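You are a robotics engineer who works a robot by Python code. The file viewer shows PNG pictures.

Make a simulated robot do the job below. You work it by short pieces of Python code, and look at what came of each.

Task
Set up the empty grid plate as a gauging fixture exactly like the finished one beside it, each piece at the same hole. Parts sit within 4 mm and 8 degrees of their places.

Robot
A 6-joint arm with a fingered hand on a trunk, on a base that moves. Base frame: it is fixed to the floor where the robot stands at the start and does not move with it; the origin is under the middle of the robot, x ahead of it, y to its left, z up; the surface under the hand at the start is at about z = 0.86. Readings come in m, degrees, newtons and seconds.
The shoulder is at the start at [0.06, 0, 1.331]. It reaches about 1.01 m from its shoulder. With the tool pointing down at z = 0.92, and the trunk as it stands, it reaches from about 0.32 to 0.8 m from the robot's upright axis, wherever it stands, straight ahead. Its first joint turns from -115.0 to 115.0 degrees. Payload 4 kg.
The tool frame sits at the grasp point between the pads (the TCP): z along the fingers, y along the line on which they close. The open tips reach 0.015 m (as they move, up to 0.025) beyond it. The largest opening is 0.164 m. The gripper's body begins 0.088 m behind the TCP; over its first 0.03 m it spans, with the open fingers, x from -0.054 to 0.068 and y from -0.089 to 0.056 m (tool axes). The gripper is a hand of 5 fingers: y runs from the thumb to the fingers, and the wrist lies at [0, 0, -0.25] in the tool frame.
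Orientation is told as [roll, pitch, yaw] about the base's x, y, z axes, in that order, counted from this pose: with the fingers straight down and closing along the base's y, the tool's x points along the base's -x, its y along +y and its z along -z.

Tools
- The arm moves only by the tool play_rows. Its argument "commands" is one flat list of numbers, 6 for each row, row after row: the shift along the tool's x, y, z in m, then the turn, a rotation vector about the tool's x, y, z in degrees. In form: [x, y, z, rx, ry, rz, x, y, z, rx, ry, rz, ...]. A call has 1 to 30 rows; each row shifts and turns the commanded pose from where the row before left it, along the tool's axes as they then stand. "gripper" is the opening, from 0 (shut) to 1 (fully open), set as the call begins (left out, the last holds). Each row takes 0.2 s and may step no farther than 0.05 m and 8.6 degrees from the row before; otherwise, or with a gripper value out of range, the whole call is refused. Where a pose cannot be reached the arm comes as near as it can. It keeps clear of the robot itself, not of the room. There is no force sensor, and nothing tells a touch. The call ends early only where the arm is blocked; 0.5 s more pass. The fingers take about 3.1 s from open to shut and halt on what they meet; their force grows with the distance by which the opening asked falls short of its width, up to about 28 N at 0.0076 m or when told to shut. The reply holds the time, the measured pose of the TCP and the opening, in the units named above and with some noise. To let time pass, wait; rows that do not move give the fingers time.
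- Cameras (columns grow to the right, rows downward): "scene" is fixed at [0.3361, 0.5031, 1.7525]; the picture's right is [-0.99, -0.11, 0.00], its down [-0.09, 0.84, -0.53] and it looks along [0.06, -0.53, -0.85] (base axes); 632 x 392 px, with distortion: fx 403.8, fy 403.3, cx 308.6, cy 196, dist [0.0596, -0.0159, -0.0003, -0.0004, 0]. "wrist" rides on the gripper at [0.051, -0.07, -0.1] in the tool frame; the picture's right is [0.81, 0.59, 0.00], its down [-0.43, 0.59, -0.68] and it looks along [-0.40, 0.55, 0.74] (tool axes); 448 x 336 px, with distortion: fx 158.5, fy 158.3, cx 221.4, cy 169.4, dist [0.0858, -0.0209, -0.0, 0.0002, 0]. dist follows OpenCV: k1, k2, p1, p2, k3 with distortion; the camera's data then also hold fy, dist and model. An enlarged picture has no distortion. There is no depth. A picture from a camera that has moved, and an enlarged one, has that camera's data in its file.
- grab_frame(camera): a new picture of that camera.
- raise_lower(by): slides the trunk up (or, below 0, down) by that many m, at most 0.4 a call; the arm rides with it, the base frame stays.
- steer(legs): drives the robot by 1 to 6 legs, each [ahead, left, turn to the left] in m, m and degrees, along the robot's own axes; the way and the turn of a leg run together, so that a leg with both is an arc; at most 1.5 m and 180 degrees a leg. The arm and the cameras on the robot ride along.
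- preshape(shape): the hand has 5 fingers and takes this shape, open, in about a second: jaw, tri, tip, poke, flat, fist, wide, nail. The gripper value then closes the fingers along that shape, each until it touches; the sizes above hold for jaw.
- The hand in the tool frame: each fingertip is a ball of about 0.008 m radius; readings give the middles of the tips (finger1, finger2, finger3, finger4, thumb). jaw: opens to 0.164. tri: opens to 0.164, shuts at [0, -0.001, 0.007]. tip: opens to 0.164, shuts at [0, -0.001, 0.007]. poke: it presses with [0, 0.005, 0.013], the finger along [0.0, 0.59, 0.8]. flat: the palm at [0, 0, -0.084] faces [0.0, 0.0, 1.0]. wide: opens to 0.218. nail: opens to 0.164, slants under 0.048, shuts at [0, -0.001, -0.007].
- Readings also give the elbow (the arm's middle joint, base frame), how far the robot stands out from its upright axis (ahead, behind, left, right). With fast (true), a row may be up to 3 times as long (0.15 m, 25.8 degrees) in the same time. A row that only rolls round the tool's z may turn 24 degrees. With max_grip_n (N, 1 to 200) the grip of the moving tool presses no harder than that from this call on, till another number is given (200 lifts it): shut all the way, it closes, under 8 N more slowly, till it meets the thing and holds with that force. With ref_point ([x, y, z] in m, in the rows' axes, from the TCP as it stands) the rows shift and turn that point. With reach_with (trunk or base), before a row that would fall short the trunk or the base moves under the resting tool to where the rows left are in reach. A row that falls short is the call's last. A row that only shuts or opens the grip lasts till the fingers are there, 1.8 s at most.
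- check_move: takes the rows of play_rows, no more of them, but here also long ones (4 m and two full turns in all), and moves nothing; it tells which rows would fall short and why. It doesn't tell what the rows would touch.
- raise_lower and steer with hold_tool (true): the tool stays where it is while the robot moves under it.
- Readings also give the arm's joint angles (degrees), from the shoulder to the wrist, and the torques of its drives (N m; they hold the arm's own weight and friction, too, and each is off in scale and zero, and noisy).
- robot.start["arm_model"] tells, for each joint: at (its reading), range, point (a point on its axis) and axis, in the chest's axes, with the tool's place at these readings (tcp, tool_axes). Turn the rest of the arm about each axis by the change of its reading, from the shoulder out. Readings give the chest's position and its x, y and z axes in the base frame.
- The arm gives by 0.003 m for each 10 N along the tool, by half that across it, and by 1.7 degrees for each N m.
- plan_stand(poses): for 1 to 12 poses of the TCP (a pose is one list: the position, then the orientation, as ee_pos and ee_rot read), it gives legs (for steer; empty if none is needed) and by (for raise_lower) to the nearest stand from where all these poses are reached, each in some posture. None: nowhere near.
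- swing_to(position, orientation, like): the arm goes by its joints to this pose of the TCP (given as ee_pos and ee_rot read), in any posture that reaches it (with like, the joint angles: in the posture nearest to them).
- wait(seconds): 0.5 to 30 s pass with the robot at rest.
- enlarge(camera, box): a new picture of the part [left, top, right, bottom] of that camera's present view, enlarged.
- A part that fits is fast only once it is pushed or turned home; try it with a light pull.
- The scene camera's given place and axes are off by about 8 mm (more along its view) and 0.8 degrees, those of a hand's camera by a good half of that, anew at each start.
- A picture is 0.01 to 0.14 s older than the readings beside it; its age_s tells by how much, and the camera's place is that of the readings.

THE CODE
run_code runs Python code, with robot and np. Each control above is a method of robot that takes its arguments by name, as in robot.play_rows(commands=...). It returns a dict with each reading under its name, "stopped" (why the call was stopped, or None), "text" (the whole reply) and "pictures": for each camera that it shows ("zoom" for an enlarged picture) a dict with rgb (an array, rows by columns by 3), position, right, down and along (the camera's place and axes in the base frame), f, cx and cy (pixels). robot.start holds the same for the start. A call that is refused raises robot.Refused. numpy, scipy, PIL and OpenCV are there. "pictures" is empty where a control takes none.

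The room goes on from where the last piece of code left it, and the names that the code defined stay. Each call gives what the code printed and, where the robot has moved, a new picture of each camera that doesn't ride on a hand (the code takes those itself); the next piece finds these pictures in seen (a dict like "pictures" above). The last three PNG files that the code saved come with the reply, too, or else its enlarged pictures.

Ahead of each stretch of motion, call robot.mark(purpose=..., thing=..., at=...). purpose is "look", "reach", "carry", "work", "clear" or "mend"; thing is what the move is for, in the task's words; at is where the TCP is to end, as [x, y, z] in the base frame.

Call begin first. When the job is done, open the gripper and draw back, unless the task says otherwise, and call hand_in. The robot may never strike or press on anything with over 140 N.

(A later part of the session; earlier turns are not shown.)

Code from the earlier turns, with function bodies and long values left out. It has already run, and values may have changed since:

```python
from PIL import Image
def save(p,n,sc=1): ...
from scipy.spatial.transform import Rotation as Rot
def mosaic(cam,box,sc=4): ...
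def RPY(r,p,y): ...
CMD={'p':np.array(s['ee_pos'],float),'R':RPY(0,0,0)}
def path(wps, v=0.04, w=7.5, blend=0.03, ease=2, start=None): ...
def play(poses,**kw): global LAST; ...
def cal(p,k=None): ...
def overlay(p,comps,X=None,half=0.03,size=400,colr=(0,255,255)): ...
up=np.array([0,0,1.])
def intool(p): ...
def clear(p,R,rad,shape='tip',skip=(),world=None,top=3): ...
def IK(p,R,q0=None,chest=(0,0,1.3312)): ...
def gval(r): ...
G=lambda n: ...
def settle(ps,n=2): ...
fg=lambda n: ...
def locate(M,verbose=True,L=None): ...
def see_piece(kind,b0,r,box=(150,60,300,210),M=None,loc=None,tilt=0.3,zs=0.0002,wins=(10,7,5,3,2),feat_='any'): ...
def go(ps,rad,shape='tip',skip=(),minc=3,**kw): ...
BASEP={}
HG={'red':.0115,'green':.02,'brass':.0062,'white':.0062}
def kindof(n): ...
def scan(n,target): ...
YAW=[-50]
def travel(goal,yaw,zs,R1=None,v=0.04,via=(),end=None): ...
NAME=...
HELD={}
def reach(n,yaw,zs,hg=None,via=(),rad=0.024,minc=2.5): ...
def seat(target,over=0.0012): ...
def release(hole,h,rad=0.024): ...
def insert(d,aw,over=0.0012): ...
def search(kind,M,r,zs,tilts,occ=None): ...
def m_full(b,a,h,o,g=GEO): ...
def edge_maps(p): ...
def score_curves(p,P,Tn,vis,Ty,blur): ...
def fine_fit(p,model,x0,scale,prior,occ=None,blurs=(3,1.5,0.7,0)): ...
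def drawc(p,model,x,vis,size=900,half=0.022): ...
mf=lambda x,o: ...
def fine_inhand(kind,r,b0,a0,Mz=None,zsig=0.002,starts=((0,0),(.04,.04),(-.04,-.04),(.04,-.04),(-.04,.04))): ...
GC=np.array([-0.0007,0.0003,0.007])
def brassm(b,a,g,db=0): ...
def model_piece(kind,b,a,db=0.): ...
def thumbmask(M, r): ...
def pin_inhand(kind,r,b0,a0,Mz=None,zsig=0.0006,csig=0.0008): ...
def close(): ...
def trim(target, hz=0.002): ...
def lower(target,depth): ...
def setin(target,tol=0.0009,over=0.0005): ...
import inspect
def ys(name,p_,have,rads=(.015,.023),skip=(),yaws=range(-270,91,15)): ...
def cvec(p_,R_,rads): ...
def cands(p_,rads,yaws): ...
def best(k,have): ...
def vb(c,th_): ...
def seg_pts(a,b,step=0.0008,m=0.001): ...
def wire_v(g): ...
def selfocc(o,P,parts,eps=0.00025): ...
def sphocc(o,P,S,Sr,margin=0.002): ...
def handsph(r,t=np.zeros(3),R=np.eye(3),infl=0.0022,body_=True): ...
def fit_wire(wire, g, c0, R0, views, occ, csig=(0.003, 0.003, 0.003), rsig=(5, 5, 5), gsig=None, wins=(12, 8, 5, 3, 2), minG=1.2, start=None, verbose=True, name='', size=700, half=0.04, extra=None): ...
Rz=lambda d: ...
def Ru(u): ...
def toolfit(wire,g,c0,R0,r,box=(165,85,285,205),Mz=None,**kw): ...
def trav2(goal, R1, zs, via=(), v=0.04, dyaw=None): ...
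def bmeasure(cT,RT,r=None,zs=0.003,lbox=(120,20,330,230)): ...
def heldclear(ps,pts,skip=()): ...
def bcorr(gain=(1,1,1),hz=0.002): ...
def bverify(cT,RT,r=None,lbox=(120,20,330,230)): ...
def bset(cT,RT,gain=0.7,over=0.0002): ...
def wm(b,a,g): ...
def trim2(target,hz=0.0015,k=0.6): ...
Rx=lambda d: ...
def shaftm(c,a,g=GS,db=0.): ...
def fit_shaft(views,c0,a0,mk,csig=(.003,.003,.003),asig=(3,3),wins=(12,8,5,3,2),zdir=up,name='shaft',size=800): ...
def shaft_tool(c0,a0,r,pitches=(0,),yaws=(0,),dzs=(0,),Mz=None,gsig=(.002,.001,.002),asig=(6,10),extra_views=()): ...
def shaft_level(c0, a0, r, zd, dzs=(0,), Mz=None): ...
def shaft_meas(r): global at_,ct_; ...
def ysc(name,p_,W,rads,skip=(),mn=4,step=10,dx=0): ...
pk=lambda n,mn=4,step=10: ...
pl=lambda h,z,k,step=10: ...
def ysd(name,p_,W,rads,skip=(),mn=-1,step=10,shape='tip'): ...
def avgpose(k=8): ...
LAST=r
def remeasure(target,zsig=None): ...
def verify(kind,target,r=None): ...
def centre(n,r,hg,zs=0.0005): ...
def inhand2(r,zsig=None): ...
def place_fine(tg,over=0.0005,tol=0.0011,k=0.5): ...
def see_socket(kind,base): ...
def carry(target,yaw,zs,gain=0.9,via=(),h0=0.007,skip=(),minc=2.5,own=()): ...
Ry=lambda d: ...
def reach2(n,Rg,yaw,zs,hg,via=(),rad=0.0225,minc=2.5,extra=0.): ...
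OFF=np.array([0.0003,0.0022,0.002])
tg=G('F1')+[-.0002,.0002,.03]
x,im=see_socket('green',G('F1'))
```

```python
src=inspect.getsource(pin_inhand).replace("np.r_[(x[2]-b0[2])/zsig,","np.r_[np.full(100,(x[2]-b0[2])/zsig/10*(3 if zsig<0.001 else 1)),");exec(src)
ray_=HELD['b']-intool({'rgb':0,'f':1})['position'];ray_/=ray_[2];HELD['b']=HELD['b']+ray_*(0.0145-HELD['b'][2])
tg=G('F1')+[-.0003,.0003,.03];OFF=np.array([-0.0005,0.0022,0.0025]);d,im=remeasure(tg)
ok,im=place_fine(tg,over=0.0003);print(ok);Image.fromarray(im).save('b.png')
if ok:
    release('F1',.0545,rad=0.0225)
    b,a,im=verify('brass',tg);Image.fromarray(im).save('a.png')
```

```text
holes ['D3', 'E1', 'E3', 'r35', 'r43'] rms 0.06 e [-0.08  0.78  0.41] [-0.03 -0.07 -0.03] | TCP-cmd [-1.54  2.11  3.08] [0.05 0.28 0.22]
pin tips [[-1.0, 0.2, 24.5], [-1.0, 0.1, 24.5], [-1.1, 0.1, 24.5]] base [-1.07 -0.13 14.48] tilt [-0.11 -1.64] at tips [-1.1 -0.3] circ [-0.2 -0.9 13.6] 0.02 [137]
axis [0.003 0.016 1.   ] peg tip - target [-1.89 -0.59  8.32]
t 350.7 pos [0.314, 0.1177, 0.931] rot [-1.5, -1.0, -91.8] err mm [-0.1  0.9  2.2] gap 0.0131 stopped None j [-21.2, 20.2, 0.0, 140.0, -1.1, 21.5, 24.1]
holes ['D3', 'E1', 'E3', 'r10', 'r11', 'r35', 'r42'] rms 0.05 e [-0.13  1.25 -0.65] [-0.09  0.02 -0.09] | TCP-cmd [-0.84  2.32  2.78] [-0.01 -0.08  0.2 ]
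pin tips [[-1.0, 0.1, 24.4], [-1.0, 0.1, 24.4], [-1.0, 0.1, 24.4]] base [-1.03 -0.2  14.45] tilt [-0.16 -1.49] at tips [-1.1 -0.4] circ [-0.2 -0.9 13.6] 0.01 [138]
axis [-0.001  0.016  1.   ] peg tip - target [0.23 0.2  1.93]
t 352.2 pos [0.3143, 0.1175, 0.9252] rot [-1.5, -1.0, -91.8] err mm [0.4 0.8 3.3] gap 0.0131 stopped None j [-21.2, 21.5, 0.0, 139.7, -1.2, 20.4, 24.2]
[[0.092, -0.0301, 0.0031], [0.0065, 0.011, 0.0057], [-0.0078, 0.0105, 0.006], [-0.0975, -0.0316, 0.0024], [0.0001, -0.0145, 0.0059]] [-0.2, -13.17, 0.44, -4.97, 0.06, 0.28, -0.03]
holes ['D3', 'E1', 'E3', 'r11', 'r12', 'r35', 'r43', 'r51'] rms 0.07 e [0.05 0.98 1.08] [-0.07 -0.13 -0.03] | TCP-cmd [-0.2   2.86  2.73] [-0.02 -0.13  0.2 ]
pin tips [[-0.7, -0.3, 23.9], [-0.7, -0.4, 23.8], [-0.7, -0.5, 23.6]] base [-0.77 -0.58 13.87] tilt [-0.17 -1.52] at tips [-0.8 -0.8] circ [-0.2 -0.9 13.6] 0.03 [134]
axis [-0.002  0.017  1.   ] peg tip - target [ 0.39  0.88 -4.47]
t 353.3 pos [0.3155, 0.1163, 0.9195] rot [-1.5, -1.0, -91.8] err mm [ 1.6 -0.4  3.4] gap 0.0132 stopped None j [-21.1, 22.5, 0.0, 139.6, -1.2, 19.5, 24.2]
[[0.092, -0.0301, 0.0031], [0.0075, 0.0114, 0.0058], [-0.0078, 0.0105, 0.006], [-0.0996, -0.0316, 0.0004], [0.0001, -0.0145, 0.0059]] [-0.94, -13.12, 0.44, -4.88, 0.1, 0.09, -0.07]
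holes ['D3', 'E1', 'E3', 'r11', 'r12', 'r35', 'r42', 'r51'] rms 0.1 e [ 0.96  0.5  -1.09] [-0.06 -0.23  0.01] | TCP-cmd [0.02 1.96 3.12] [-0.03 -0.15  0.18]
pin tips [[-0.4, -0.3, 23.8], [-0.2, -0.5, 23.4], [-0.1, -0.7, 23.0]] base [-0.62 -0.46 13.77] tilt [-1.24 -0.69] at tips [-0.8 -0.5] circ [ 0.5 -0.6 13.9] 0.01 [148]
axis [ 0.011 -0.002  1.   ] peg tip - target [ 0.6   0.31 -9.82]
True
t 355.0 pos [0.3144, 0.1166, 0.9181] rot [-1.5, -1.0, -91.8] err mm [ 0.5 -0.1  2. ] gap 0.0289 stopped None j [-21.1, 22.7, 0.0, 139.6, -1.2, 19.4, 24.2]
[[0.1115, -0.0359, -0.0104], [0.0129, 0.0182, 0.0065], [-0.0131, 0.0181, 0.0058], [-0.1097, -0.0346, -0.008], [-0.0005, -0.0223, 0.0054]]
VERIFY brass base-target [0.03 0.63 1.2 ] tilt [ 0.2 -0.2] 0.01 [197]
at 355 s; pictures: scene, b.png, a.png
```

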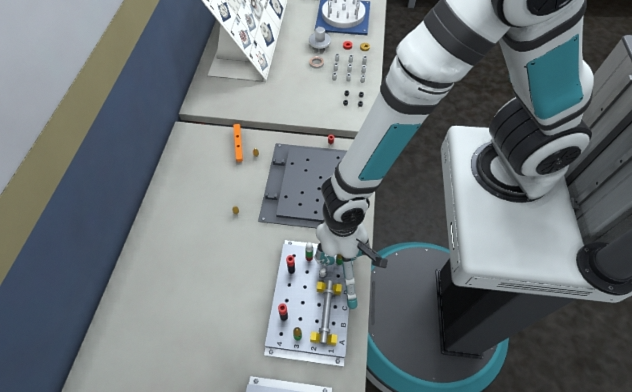

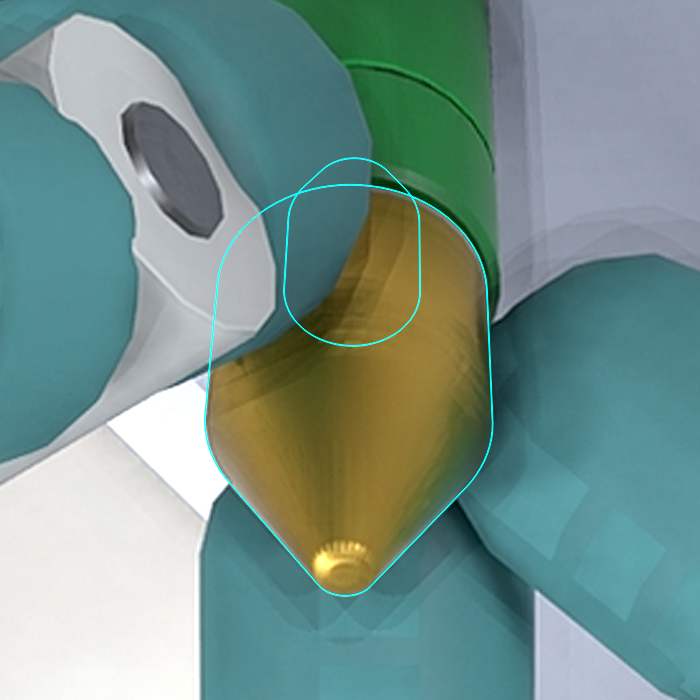

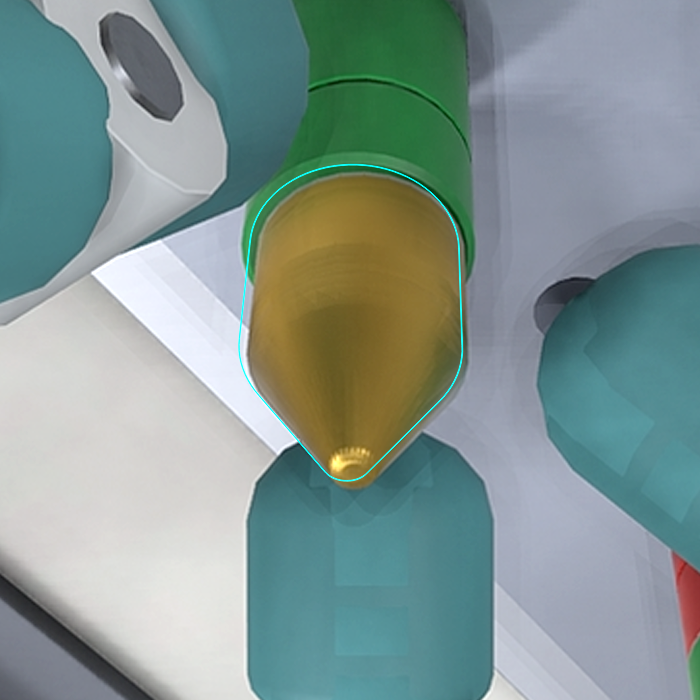

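```python
for y in(-195,-190,-185,-180,-175,-170):
    Rg=RPY(0,0,y);gp=BASEP['red_s1']+[0,0,.014]-Rg@GC
    print(y,clear(gp,Rg,.0235,'tiplight',skip=['red_s1'],top=2),clear(gp,Rg,.015,'tip',skip=['red_s1','table'],top=2),IK(gp,Rg))
for hg in(.0125,.0145):
  for y in(-166,-164,-162,-160,-158,-156):
    Rg=RPY(0,0,y);gp=G('C3')+[0,0,hg]-Rg@GC
    print(hg,y,clear(gp,Rg,.021,'tip',skip=['plate'],top=3),clear(gp,Rg,.015,'tip',skip=['plate'],top=1))
```

```text
-195 [(8.1, 'rack', 'f4'), (11.9, 'rflange', 'th')] [(2.9, 'rack', 'f4'), (13.2, 'rflange', 'th')] (array([ 34.9,  35.6,   0. , 121.2,  -0. ,  23.3,  70.1]), 25.8, 0.0)
-190 [(8.2, 'rack', 'th'), (11.9, 'rflange', 'th')] [(2.9, 'rack', 'f4'), (13.1, 'rflange', 'th')] (array([ 34.9,  35.6,   0. , 121.2,  -0. ,  23.3,  65.1]), 25.8, 0.0)
-185 [(8.0, 'rack', 'th'), (11.9, 'rflange', 'th')] [(3.4, 'rack', 'f4'), (13.1, 'rflange', 'th')] (array([ 34.9,  35.6,   0. , 121.2,  -0. ,  23.3,  60.1]), 25.8, 0.0)
-180 [(7.9, 'rack', 'th'), (11.9, 'rflange', 'th')] [(4.9, 'rack', 'f1'), (13.0, 'rflange', 'th')] (array([ 34.9,  35.6,   0. , 121.2,  -0. ,  23.3,  55.1]), 25.8, 0.0)
-175 [(6.8, 'white1', 'f4'), (7.9, 'rack', 'f1')] [(2.9, 'rack', 'f1'), (6.8, 'white1', 'f4')] (array([ 34.9,  35.6,   0. , 121.2,  -0. ,  23.3,  50.1]), 25.8, 0.0)
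-170 [(-2.2, 'white1', 'f4'), (7.9, 'rack', 'f1')] [(-2.2, 'white1', 'f4'), (2.9, 'rack', 'f1')] (array([ 34.9,  35.6,   0. , 121.2,  -0. ,  23.3,  45.1]), 25.8, 0.0)
0.0125 -166 [(5.3, 'VD', 'f3'), (6.6, 'A3', 'th'), (9.1, 'B4', 'f1')] [(7.5, 'VD', 'f3')]
0.0125 -164 [(6.5, 'VD', 'f3'), (7.8, 'A3', 'th'), (8.3, 'B4', 'f1')] [(8.3, 'B4', 'f1')]
0.0125 -162 [(7.6, 'B4', 'f1'), (7.7, 'VD', 'f3'), (9.1, 'A3', 'th')] [(7.6, 'B4', 'f1')]
0.0125 -160 [(7.1, 'B4', 'f1'), (8.9, 'VD', 'f3'), (10.4, 'A3', 'th')] [(7.1, 'B4', 'f1')]
0.0125 -158 [(6.8, 'B4', 'f1'), (10.1, 'VD', 'f3'), (11.9, 'A3', 'th')] [(6.8, 'B4', 'f1')]
0.0125 -156 [(6.6, 'B4', 'f1'), (10.5, 'VD', 'f4'), (13.4, 'A3', 'th')] [(6.6, 'B4', 'f1')]
0.0145 -166 [(6.2, 'VD', 'f3'), (7.3, 'A3', 'th'), (10.1, 'B4', 'f1')] [(8.3, 'VD', 'f3')]
0.0145 -164 [(7.3, 'VD', 'f3'), (8.4, 'A3', 'th'), (9.4, 'B4', 'f1')] [(9.2, 'VD', 'f3')]
0.0145 -162 [(8.4, 'VD', 'f3'), (8.7, 'B4', 'f1'), (9.7, 'A3', 'th')] [(8.7, 'B4', 'f1')]
0.0145 -160 [(8.3, 'B4', 'f1'), (9.6, 'VD', 'f3'), (11.0, 'A3', 'th')] [(8.3, 'B4', 'f1')]
0.0145 -158 [(7.9, 'B4', 'f1'), (10.7, 'VD', 'f3'), (12.4, 'A3', 'th')] [(7.9, 'B4', 'f1')]
0.0145 -156 [(7.7, 'B4', 'f1'), (10.6, 'VD', 'f4'), (13.8, 'A3', 'th')] [(7.7, 'B4', 'f1')]
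at 355 s; pictures: none, as the robot has not moved
```

```python
OFF=np.array([0.0,0.0015,0.0015]);HG['red']=0.0138
e,im=reach2('red_s1',RPY(0,0,-182),-182,0.98,HG['red'],via=[(0.35,-0.02)],rad=0.0235,extra=0.001);Image.fromarray(im).save('b.png')
```

```text
rows 21 min clearance (5.4, 'F1', 'th', 0) joint margin 6.1
t 360.2 pos [0.3652, -0.2478, 0.8918] rot [0.2, 0.0, 178.1] err mm [2.2 0.4 2.3] gap 0.0316 stopped None j [35.0, 35.1, 0.0, 121.3, -0.1, 23.4, 57.0]
holes ['r10', 'r11', 'r21'] rms 0.04 e [-0.52  0.03 -0.48] [-0.11  0.03 -0.13] | TCP-cmd [2.9  1.81 2.59] [-0.24 -0.01  0.19]
red seen at [ 0.02  0.08 -0.  ] bias 0.11 0.01 [203] to centre [-2.89 -0.2  -2.09] TCP-cmd [2.9 1.8 2.6]
at 360 s; pictures: scene, b.png
```

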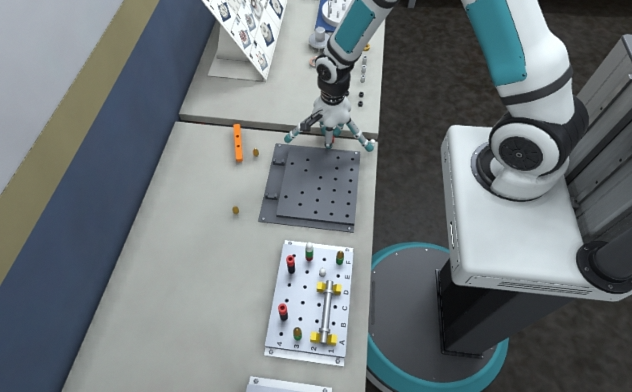

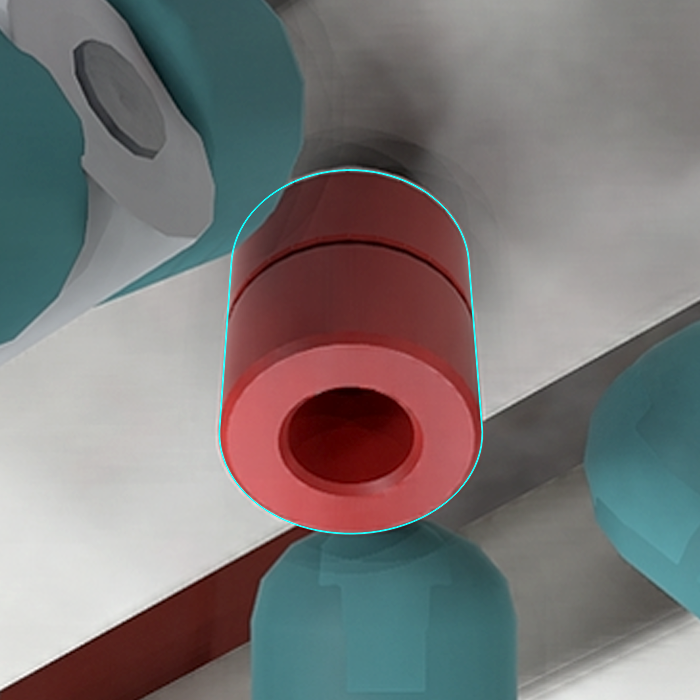

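```python
e0=HELD['e'].copy();HELD['e']=e0*[.7,1,1];im=close();Image.fromarray(im).save('a.png')
assert np.degrees(np.arccos(-HELD['a'][2]))<6
OFF=np.array([-0.0005,0.0028,0.0018])
tg=G('C3');d,im=carry(tg,-161,1.0,minc=4,h0=0.008);Image.fromarray(im).save('b.png')
print(clear(CMD['p']+OFF-[0,0,.018],CMD['R'],.021,'tip',skip=['plate'],top=3))
```

```text
t 360.8 pos [0.3631, -0.2475, 0.8894] rot [0.2, 0.0, 178.1] err mm [2.4 1.  2. ] gap 0.0316 stopped None j [35.1, 35.2, 0.0, 121.7, -0.1, 22.9, 56.9]
t 362.9 pos [0.3634, -0.248, 0.8891] rot [0.2, 0.0, 178.1] err mm [2.7 0.5 1.7] gap 0.0148 stopped None j [35.2, 35.3, 0.0, 121.6, -0.1, 22.9, 56.9]
[[0.0939, -0.03, 0.0025], [0.0087, 0.0116, 0.0062], [-0.009, 0.0123, 0.0052], [-0.1003, -0.032, -0.0002], [0.0001, -0.0143, 0.0058]]
fine [np.float64(0.626), np.float64(0.626), np.float64(0.627), np.float64(0.627)] base [-0.72  0.07 18.49] tilt [ 1.9  -0.67] at tips [-0.3 -0.1] circ [-0.6  0.3 14.6]
held clearance [(20.8, 'F3', 16), (27.0, 'F3', 17)]
rows 26 min clearance (11.2, 'rack', 'f4', 0) joint margin 11.8
t 369.1 pos [0.3876, 0.2226, 0.9134] rot [-0.8, 1.5, -160.9] err mm [-0.4  1.1  2.2] gap 0.0146 stopped None j [-29.9, 31.7, 0.0, 122.5, 1.1, 24.1, 99.9]
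[[0.0891, -0.0287, 0.0048], [0.0074, 0.0117, 0.0051], [-0.009, 0.0123, 0.0052], [-0.1001, -0.0322, 0.0007], [0.0001, -0.0143, 0.0058]]
holes ['A4', 'B2', 'B3', 'D4', 'E3', 'r43'] rms 0.12 e [0.66 0.32 0.08] [-0.12  0.03 -0.06] | TCP-cmd [0.37 2.19 2.24] [-0.    0.16  0.17]
fine [np.float64(0.629), np.float64(0.629), np.float64(0.629), np.float64(0.629)] base [-0.36 -0.33 18.39] tilt [0.72 1.08] at tips [-0.2 -0.1] circ [-1.2  0.1 14.5]
axis [-0.004 -0.033  0.999] peg tip - target [1.09 0.23 8.56]
[(7.4, 'B4', 'f1'), (7.7, 'VD', 'f3'), (11.0, 'A3', 'th')]
at 369 s; pictures: scene, a.png, b.png
```

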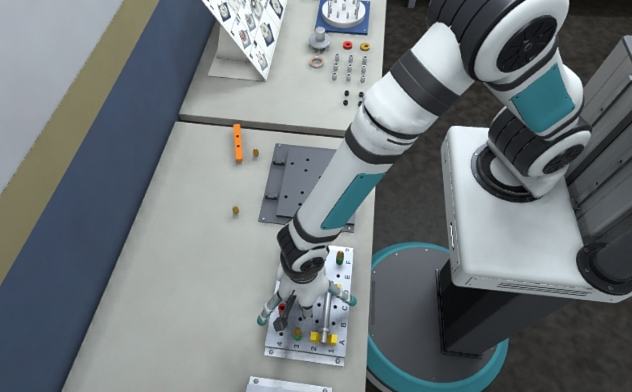

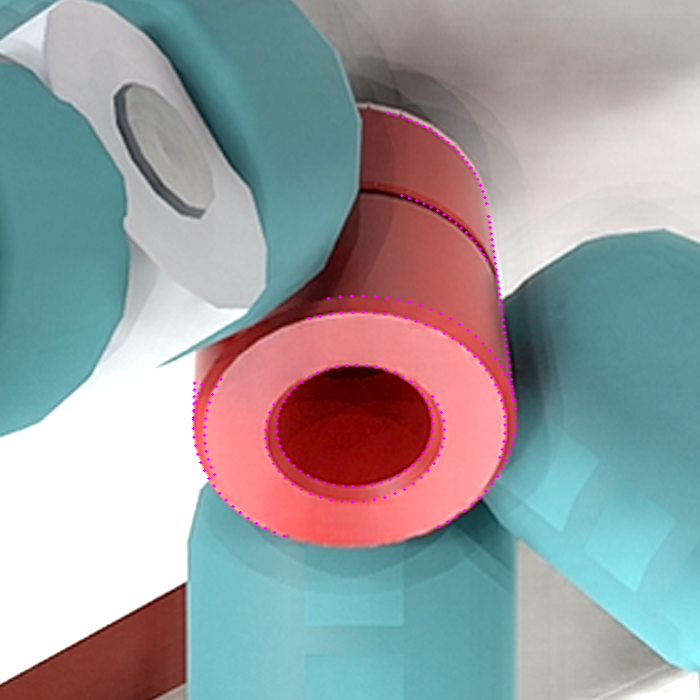

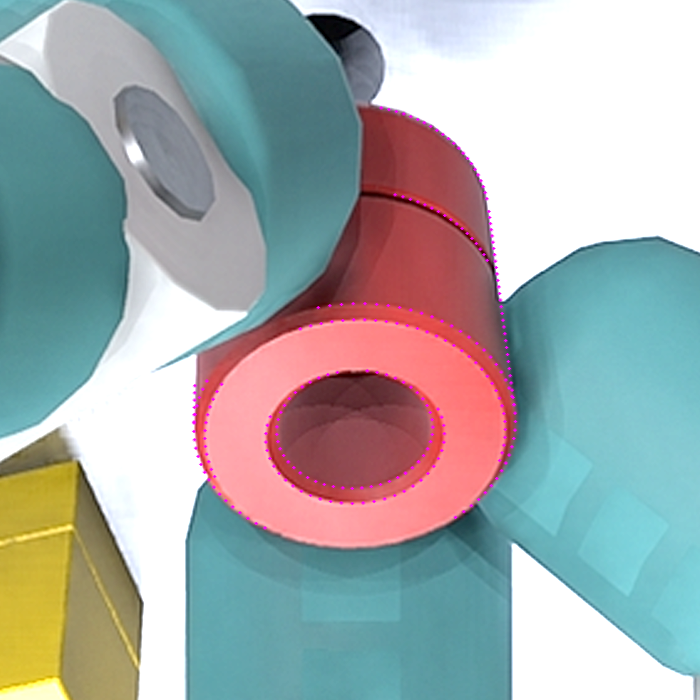

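```python
OFF=np.array([0.0,0.0025,0.002])
ok,im=place_fine(tg,over=0.0003);print(ok);Image.fromarray(im).save('b.png')
if ok:
    release('C3',.02,rad=0.0215)
    b,a,im=verify('red',tg);Image.fromarray(im).save('a.png')
```

```text
t 370.0 pos [0.3865, 0.2212, 0.9064] rot [-0.8, 1.5, -160.9] err mm [-0.6  0.1  1.6] gap 0.0146 stopped None j [-30.0, 32.6, 0.0, 122.6, 1.1, 23.1, 100.0]
holes ['A4', 'B2', 'B3', 'D4', 'E3'] rms 0.05 e [0.36 1.39 0.29] [-0.06 -0.08 -0.  ] | TCP-cmd [-0.7   2.31  1.33] [-0.01  0.16  0.19]
fine [np.float64(0.612), np.float64(0.612), np.float64(0.613), np.float64(0.613)] base [-0.54 -0.14 18.52] tilt [0.98 0.79] at tips [-0.3  0. ] circ [-1.2  0.1 14.5]
axis [-0.001 -0.027  1.   ] peg tip - target [-1.01 -0.33  1.15]
t 371.2 pos [0.3869, 0.2219, 0.9] rot [-0.8, 1.5, -160.9] err mm [-0.9  0.6  1.3] gap 0.0146 stopped None j [-30.1, 33.3, 0.0, 122.4, 1.1, 22.5, 100.0]
[[0.0891, -0.0287, 0.0048], [0.0074, 0.0117, 0.0051], [-0.009, 0.0123, 0.0052], [-0.0994, -0.0321, -0.0001], [0.0001, -0.0143, 0.0058]] [-1.16, -18.19, 0.37, -5.76, -0.1, -0.04, -0.07]
holes ['A4', 'B2', 'B3', 'D4', 'E3', 'r33'] rms 0.06 e [-0.09 -0.52 -0.24] [-0.12 -0.02 -0.05] | TCP-cmd [-1.35  2.27  2.67] [-0.02  0.19  0.17]
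fine [np.float64(0.594), np.float64(0.595), np.float64(0.594), np.float64(0.594)] base [-0.23 -0.04 18.65] tilt [-0.88 -0.16] at tips [-0.4 -0.1] circ [-1.2  0.1 14.5]
axis [-0.037 -0.022  0.999] peg tip - target [-0.29 -0.19 -3.77]
t 372.1 pos [0.3865, 0.2224, 0.8953] rot [-0.8, 1.5, -160.9] err mm [-1.3  1.1  3.1] gap 0.0147 stopped None j [-30.0, 34.4, 0.0, 122.1, 1.2, 21.9, 99.8]
[[0.0891, -0.0287, 0.0048], [0.0077, 0.0111, 0.0063], [-0.009, 0.0123, 0.0052], [-0.0999, -0.0333, 0.0], [0.0001, -0.0143, 0.0058]] [-0.35, -18.13, 0.28, -5.49, 0.04, 0.07, -0.06]
holes ['A4', 'B2', 'B3', 'E3'] rms 0.07 e [0.41 0.86 1.08] [-0.04 -0.05 -0.07] | TCP-cmd [-0.51  2.2   2.82] [-0.04  0.12  0.18]
fine [np.float64(0.571), np.float64(0.571), np.float64(0.571), np.float64(0.571)] base [-0.47 -0.22 18.31] tilt [ 0.76 -0.53] at tips [-0.3 -0.3] circ [-1.5  0.  14.4]
axis [-0.013 -0.006  1.   ] peg tip - target [ 0.06 -0.34 -9.83]
True
t 373.8 pos [0.3864, 0.2223, 0.8948] rot [-0.8, 1.5, -160.9] err mm [-1.4  1.   2.6] gap 0.0281 stopped None j [-30.0, 34.5, 0.0, 122.1, 1.2, 21.8, 99.8]
[[0.1127, -0.0367, -0.0103], [0.0127, 0.0169, 0.0062], [-0.0137, 0.0174, 0.0065], [-0.1111, -0.0355, -0.0089], [-0.0004, -0.0214, 0.0056]]
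VERIFY red base-target [0.07 0.2  0.89] tilt [-0.1  0.4] 0.63 326
at 374 s; pictures: scene, b.png, a.png
```

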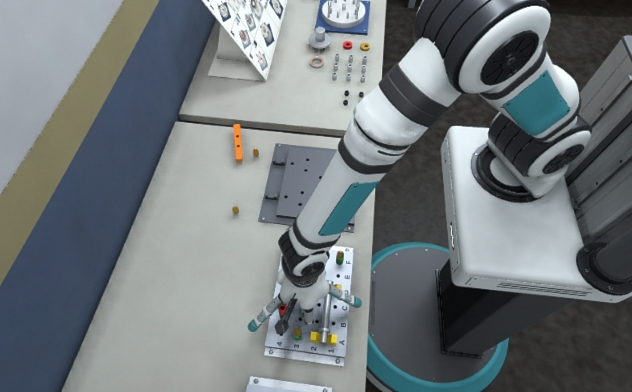

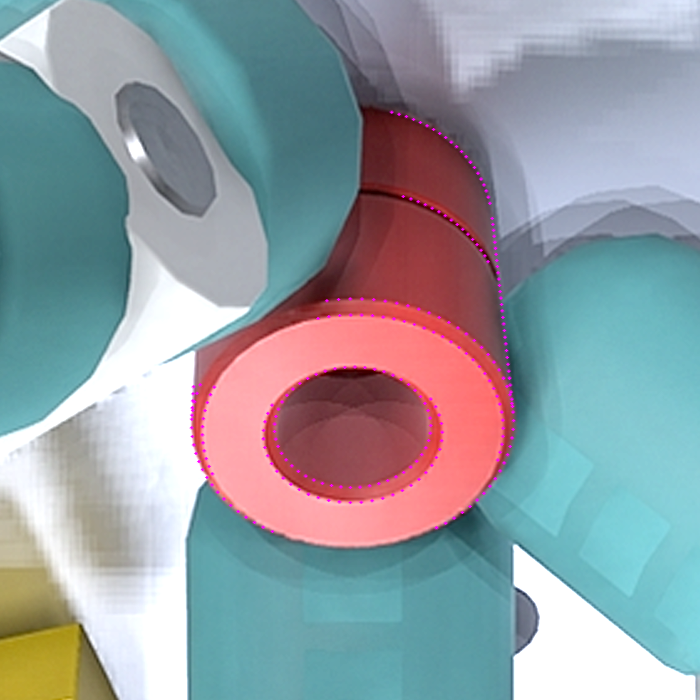

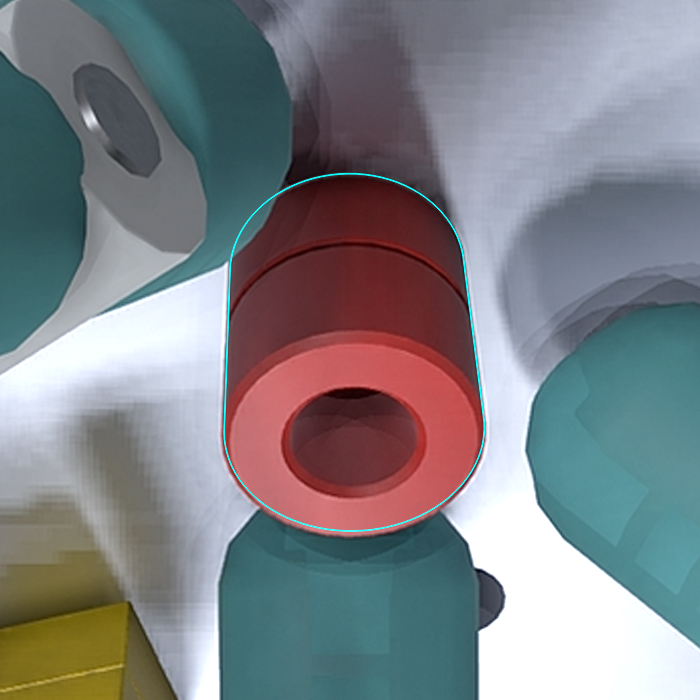

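```python
HG['white']=0.0072
for y in range(-200,-95,10):
    Rg=RPY(0,0,y);gp=BASEP['white1']+[0,0,HG['white']]-Rg@GC
    print(y,clear(gp,Rg,.0235,'tiplight',skip=['white1','table'],top=1),clear(gp,Rg,.015,'tip',skip=['white1','table'],top=2),IK(gp,Rg)[0])
for y in(-168,-164,-161,-158):
    Rg=RPY(0,0,y);gp=G('C3')+[0,0,.02+HG['white']]-Rg@GC
    print(y,clear(gp,Rg,.0225,'tip',skip=['plate','C3'],top=3))
S=cal(mosaic('scene',[350,125,400,165],6));Image.fromarray(overlay(S,model_piece('white',BASEP['white1'],up),size=500,half=.03)).save('a.png')
```

```text
-200 [(12.6, 'rack', 'th')] [(17.1, 'rack', 'th'), (18.2, 'rflange', 'f1')] [ 45.4  30.    0.  136.7  -0.1  13.3  64.6]
-190 [(12.4, 'rflange', 'f1')] [(8.0, 'rflange', 'f1'), (13.0, 'rack', 'f1')] [ 45.4  30.    0.  136.7  -0.1  13.3  54.6]
-180 [(1.2, 'rack', 'f1')] [(-1.5, 'rack', 'f1'), (7.1, 'rflange', 'f1')] [ 45.4  30.    0.  136.7  -0.1  13.3  44.6]
-170 [(1.1, 'rack', 'f1')] [(-3.9, 'rack', 'f1'), (7.1, 'rflange', 'f1')] [ 45.4  30.    0.  136.8  -0.1  13.3  34.6]
-160 [(1.1, 'rack', 'f1')] [(-3.9, 'rack', 'f1'), (7.1, 'rflange', 'f1')] [ 45.4  30.    0.  136.8  -0.1  13.3  24.6]
-150 [(1.1, 'rack', 'f1')] [(-3.9, 'rack', 'f1'), (7.1, 'rflange', 'f1')] [ 45.4  30.    0.  136.8  -0.1  13.3  14.6]
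-140 [(1.1, 'rack', 'f1')] [(-3.9, 'rack', 'f1'), (7.1, 'rflange', 'f1')] [ 45.4  30.    0.  136.8  -0.1  13.3   4.6]
-130 [(1.1, 'rack', 'f1')] [(-3.9, 'rack', 'f1'), (7.1, 'rflange', 'f1')] [ 45.4  30.    0.  136.8  -0.1  13.3  -5.4]
-120 [(5.0, 'rack', 'f1')] [(4.2, 'rack', 'f1'), (11.1, 'rflange', 'f1')] [ 45.5  29.9   0.  136.9  -0.1  13.2 -15.4]
-110 [(11.3, 'rflange', 'f2')] [(16.3, 'rflange', 'f2'), (20.0, 'rack', 'f1')] [ 45.5  29.9   0.  136.9  -0.1  13.2 -25.4]
-100 [(9.9, 'rflange', 'f2')] [(15.4, 'rflange', 'f2'), (18.3, 'rack', 'f2')] [ 45.5  29.9   0.  136.9  -0.1  13.2 -35.4]
-168 [(9.7, 'A3', 'th'), (10.3, 'VD', 'f3'), (16.5, 'B4', 'f1')]
-164 [(11.6, 'A3', 'th'), (11.9, 'VD', 'f3'), (15.0, 'B4', 'f1')]
-161 [(13.2, 'A3', 'th'), (13.2, 'VD', 'f3'), (14.2, 'B4', 'f1')]
-158 [(13.6, 'B4', 'f1'), (14.5, 'VD', 'f3'), (15.1, 'A3', 'th')]
at 374 s; pictures: a.png
```

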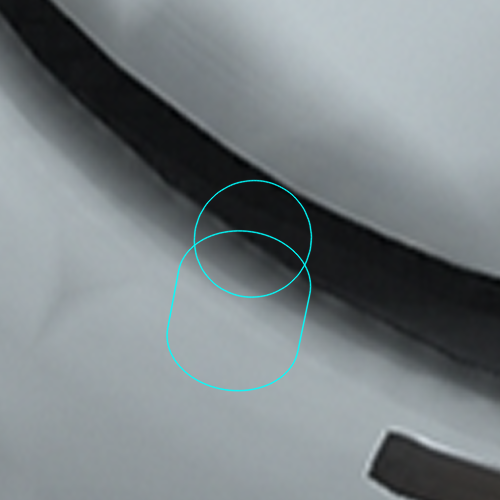

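```python
OFF=np.array([0.0025,0.002,0.002]);n='white1';yaw=-195;Rg=RPY(0,0,yaw);gp=BASEP[n]+[0,0,HG['white']]-Rg@GC
ps=travel(gp-OFF+[0,0,.032],yaw,0.99,via=[(0.37,0.0),(0.33,-0.14)])
robot.mark(purpose='reach',thing=NAME['white'],at=[float(v) for v in gp])
r=go(ps,.0225,'tiplight',skip=['table'],minc=3,gripper=gval(.0225));YAW[0]=yaw
M=mosaic('wrist',[70,0,380,290],4);p,(t,R)=locate(M)
b,a,_,im=see_piece('white',BASEP[n],r,M=M,loc=(p,(t,R)));Image.fromarray(im).save('b.png');save(M,'a.png',.7)
```

```text
rows 26 min clearance (4.5, 'C3', 'th', 0) joint margin 7.5
t 379.8 pos [0.2442, -0.2447, 0.9164] rot [-0.1, 0.1, 165.2] err mm [-1.  -0.2  3. ] gap 0.03 stopped None j [46.5, 23.6, 0.0, 138.4, 0.2, 18.0, 58.2]
holes ['r10'] rms 0.0 e [ 0.36  0.61 -0.02] [ 0.03 -0.02 -0.  ] | TCP-cmd [-0.1   0.49  2.6 ] [ 0.09 -0.15  0.27]
white seen at [ 0.31  0.49 -0.  ] tilt [-0.53  0.  ] bias -0.05 0.03 [55, 38]
at 380 s; pictures: scene, b.png, a.png
```

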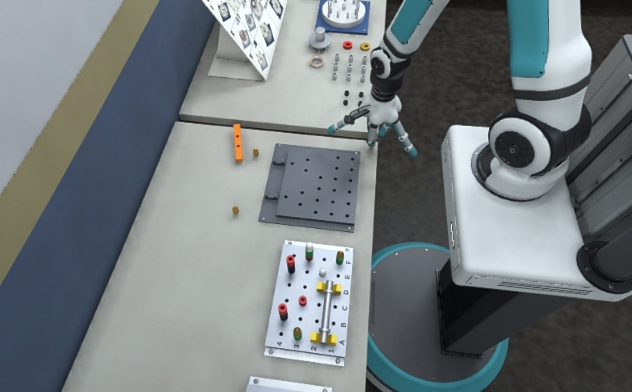

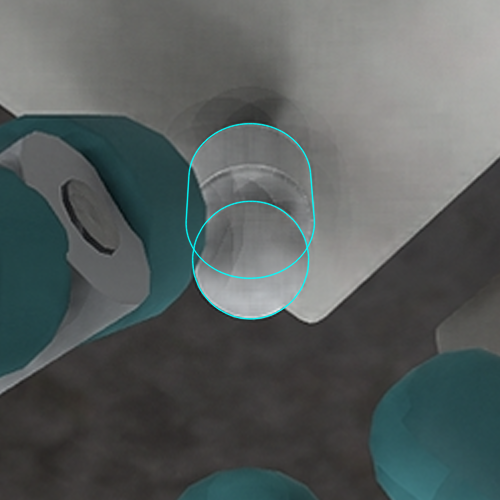

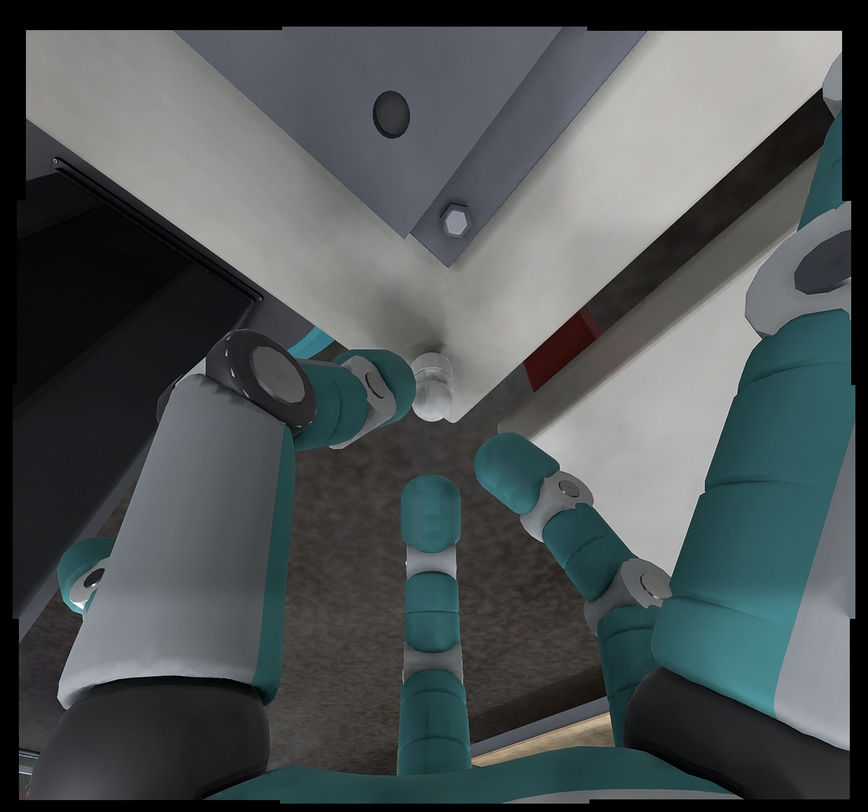

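```python
e=b+up*HG['white']-(t+R@GC);print(e*1000)
goal=CMD['p']+e*[.75,.75,1]
ps=settle(path([(np.r_[goal[:2],CMD['p'][2]-.008],CMD['R']),(goal,CMD['R'])],v=0.011,ease=2,blend=0.003),1)
r=play(ps)
e,im=centre(n,LAST,HG['white']);Image.fromarray(im).save('b.png')
```

```text
[  2.8891   1.9928 -32.5997]
t 381.4 pos [0.2483, -0.2435, 0.8819] rot [-0.1, 0.1, 165.2] err mm [ 0.9 -0.5  1.1] gap 0.03 stopped None j [45.7, 30.0, 0.0, 136.8, 0.3, 13.2, 58.9]
holes ['r10'] rms 0.0 e [ 0.35  0.02 -0.05] [ 0.   -0.01 -0.  ] | TCP-cmd [1.85 1.08 0.34] [ 0.07 -0.11  0.26]
white seen at [ 0.74  1.01 -0.01] bias -0.12 0.01 [144, 98] to centre [-0.79  0.44  2.25] TCP-cmd [1.9 1.1 0.3]
at 381 s; pictures: scene, b.png
```

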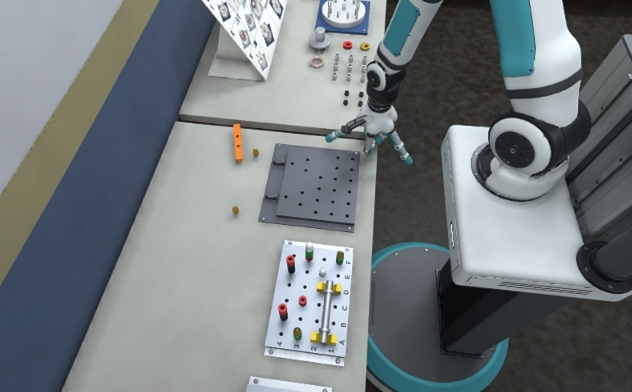

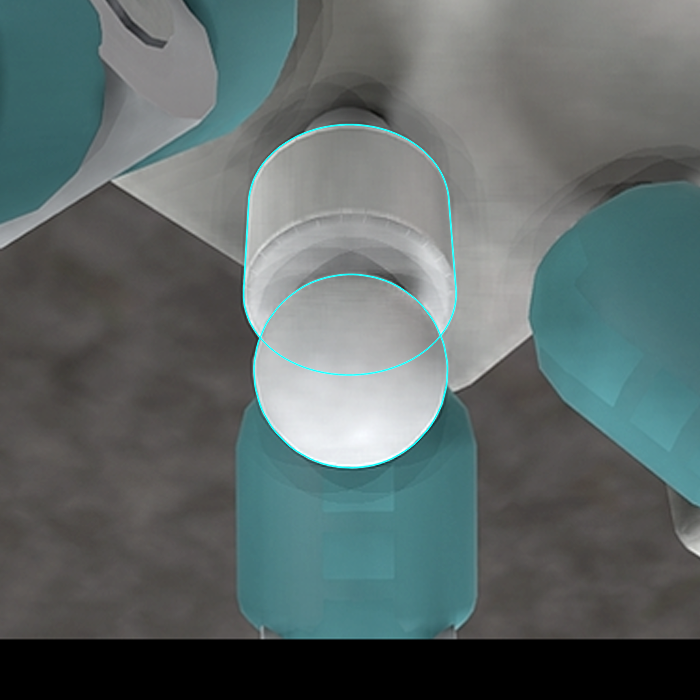

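```python
ray_=HELD['b']-intool({'rgb':0,'f':1})['position'];ray_/=ray_[2];db_=ray_*0.001
HELD['b']=HELD['b']+db_;HELD['e']=(HELD['e']+CMD['R']@db_)*0.75;print(HELD['e']*1000)
im=close();Image.fromarray(im).save('a.png')
assert np.degrees(np.arccos(-HELD['a'][2]))<6
OFF=np.array([-0.0003,0.0024,0.0021])
tg=G('C3')+[0,0,.02];d,im=carry(tg,-160,0.997,via=[(0.33,-0.14),(0.37,0.0)],minc=4,h0=0.0075,own=['C3']);Image.fromarray(im).save('b.png')
x,im=see_socket('red',G('C3'));Image.fromarray(im).save('c.png')
```

```text
[-1.0363 -0.0368  0.9375]
t 382.6 pos [0.2474, -0.242, 0.8827] rot [-0.1, 0.1, 165.2] err mm [1.3 1.1 1. ] gap 0.0132 stopped None j [45.7, 29.8, 0.0, 137.1, 0.3, 13.2, 58.9]
[[0.111, -0.0365, -0.0099], [0.0084, 0.0115, 0.0062], [-0.0089, 0.0121, 0.0057], [-0.1091, -0.0351, -0.0071], [0.0004, -0.0132, 0.0059]]
pin tips [[-1.5, 1.5, 23.9], [-1.5, 1.5, 23.8], [-1.5, 1.4, 23.8]] base [-1.49  1.27 13.86] tilt [-0.15 -1.04] at tips [-1.5  1.1] circ [-0.6  0.8 14. ] 0.02 [86, 96]
held clearance [(24.0, 'F3', 17), (27.5, 'F3', 16)]
rows 26 min clearance (16.3, 'C3', 'f3', 24) joint margin 7.5
t 388.7 pos [0.3888, 0.2234, 0.9266] rot [-0.9, -0.2, -159.7] err mm [0.3 0.8 2.1] gap 0.0128 stopped None j [-29.9, 30.5, 0.0, 121.4, 2.2, 28.1, 97.8]
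[[0.0903, -0.0288, 0.0052], [0.0084, 0.0115, 0.0062], [-0.0089, 0.0121, 0.0057], [-0.0887, -0.0291, 0.0045], [0.0004, -0.0132, 0.0059]]
holes ['A4', 'B2', 'B3', 'D4', 'E3'] rms 0.1 e [-0.08  0.72  0.08] [-0.01 -0.05  0.06] | TCP-cmd [-0.41  3.07  2.15] [-0.02  0.01  0.32]
pin tips [[-1.3, 1.4, 23.8], [-1.3, 1.3, 23.8], [-1.3, 1.4, 23.8]] base [-1.4   1.37 13.83] tilt [-0.5   0.06] at tips [-1.5  1.4] circ [-0.6  0.8 14. ] 0.02 [80, 99]
axis [ 0.    -0.018  1.   ] peg tip - target [-0.01  0.79  7.58]
socket off [-0.01 -0.21] 0.27 [115]
at 389 s; pictures: scene, a.png, b.png, c.png
```

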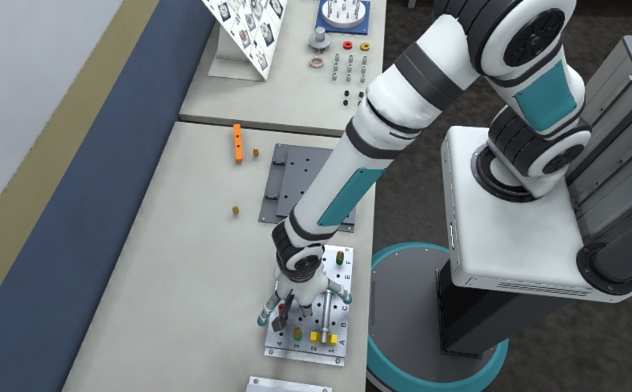

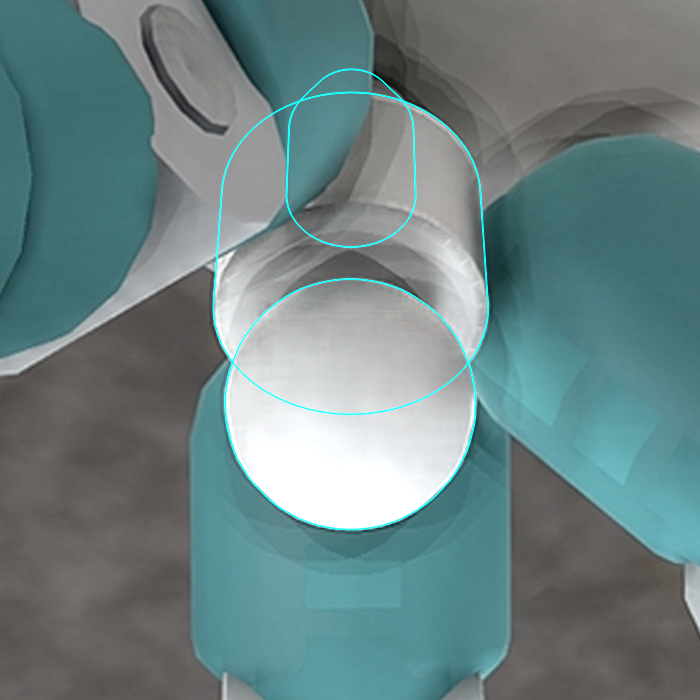

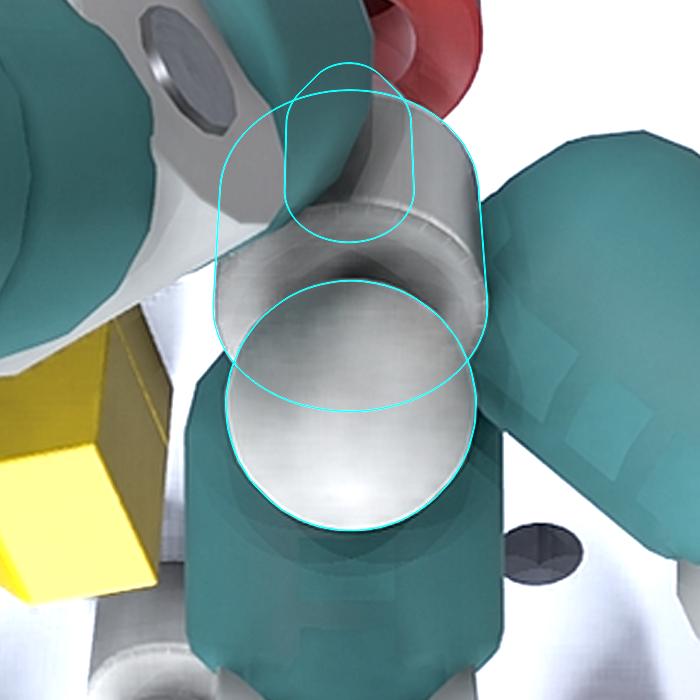

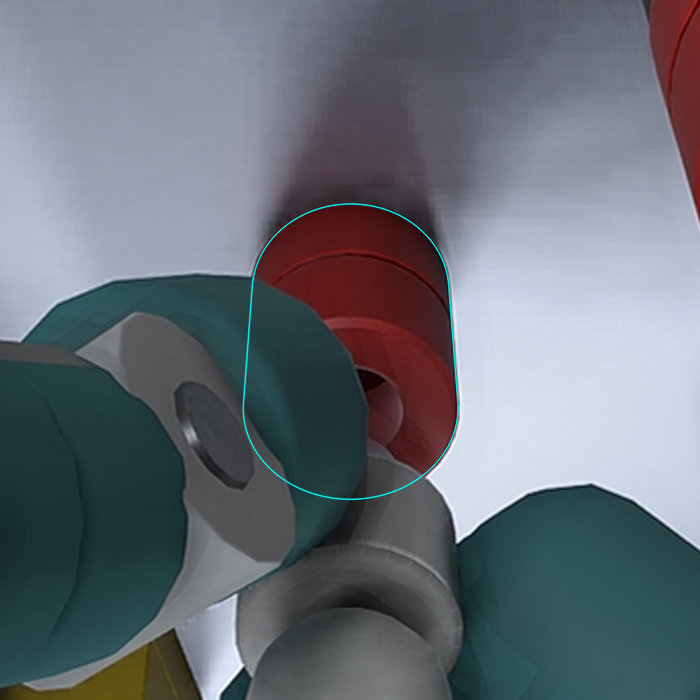

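```python
tg=G('C3')+[0,-.0002,.02];HELD['d']=HELD['d']+[0,.0002,0]
ok,im=place_fine(tg,over=0.0003);print(ok);Image.fromarray(im).save('b.png')
if ok:
    release('C3',.0465,rad=0.0225)
    b,a,im=verify('white',tg);Image.fromarray(im).save('a.png')
```

```text
t 389.6 pos [0.3861, 0.222, 0.92] rot [-0.9, -0.2, -159.7] err mm [-2.3  0.   0.8] gap 0.0128 stopped None j [-29.7, 31.2, 0.0, 121.5, 2.2, 27.3, 97.6]
holes ['A4', 'B2', 'B3', 'D4', 'E3', 'r43'] rms 0.11 e [ 0.68 -0.67  0.43] [-0.04 -0.15 -0.07] | TCP-cmd [-1.3   2.14  1.89] [-0.02  0.03  0.28]
pin tips [[-1.3, 1.3, 23.8], [-1.3, 1.3, 23.8], [-1.3, 1.2, 23.8]] base [-1.37  1.29 13.79] tilt [-0.52  0.22] at tips [-1.4  1.3] circ [-0.6  0.8 14. ] 0.02 [81, 99]
axis [ 0.001 -0.021  1.   ] peg tip - target [-0.95 -0.49  1.98]
t 390.8 pos [0.3886, 0.2231, 0.9145] rot [-0.9, -0.2, -159.7] err mm [-0.5  0.8  2.3] gap 0.0128 stopped None j [-29.7, 32.2, 0.0, 121.0, 2.2, 26.8, 97.6]
[[0.0903, -0.0288, 0.0052], [0.0084, 0.0115, 0.0062], [-0.0089, 0.0121, 0.0057], [-0.0887, -0.0291, 0.0045], [0.0004, -0.0132, 0.0059]] [-1.11, -17.66, 0.35, -6.67, -0.07, 0.14, -0.01]
holes ['A4', 'B2', 'B3', 'D4', 'r43'] rms 0.1 e [-0.11  0.87 -0.05] [-0.05  0.05 -0.03] | TCP-cmd [-0.35  2.62  2.83] [-0.04  0.08  0.27]
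pin tips [[-1.1, 1.0, 23.2], [-1.1, 1.0, 23.2], [-1.0, 0.9, 23.1]] base [-1.13  0.97 13.24] tilt [-0.38 -0.07] at tips [-1.2  1. ] circ [-0.6  0.8 14. ] 0.03 [81, 99]
axis [ 0.003 -0.015  1.   ] peg tip - target [ 0.75  0.66 -3.5 ]
t 391.8 pos [0.3881, 0.2237, 0.9083] rot [-0.9, -0.2, -159.7] err mm [-1.   1.4  2.9] gap 0.0131 stopped None j [-29.7, 33.2, 0.0, 120.9, 2.3, 25.9, 97.4]
[[0.0903, -0.0288, 0.0052], [0.0084, 0.0115, 0.0062], [-0.0089, 0.0121, 0.0057], [-0.0887, -0.0291, 0.0045], [0.0004, -0.0132, 0.0059]] [-0.37, -18.0, 0.47, -6.49, 0.09, -0.09, -0.09]
holes ['A4', 'B2', 'B3', 'E3', 'r34'] rms 0.06 e [ 0.79 -0.13 -0.42] [-0.08 -0.05 -0.11] | TCP-cmd [-0.61  2.29  2.88] [-0.05  0.07  0.29]
pin tips [[-1.0, 1.0, 23.0], [-1.1, 1.0, 23.0], [-1.0, 1.0, 23.0]] base [-1.08  0.86 12.99] tilt [-0.2  -0.72] at tips [-1.1  0.8] circ [-0.6  0.8 14. ] 0.01 [87, 99]
axis [ 0.002 -0.003  1.   ] peg tip - target [  0.51   0.31 -10.01]
True
t 393.3 pos [0.3882, 0.2237, 0.9078] rot [-0.9, -0.2, -159.7] err mm [-0.9  1.4  2.4] gap 0.0294 stopped None j [-29.7, 33.2, 0.0, 120.9, 2.3, 25.9, 97.4]
[[0.1112, -0.0365, -0.0098], [0.0129, 0.0172, 0.0068], [-0.014, 0.0175, 0.0058], [-0.1109, -0.0361, -0.0099], [0.0003, -0.0223, 0.0065]]
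VERIFY white base-target [ 0.49  0.04 -0.28] tilt [-0.1 -0.4] 0.18 [143, 97]
at 393 s; pictures: scene, b.png, a.png
```

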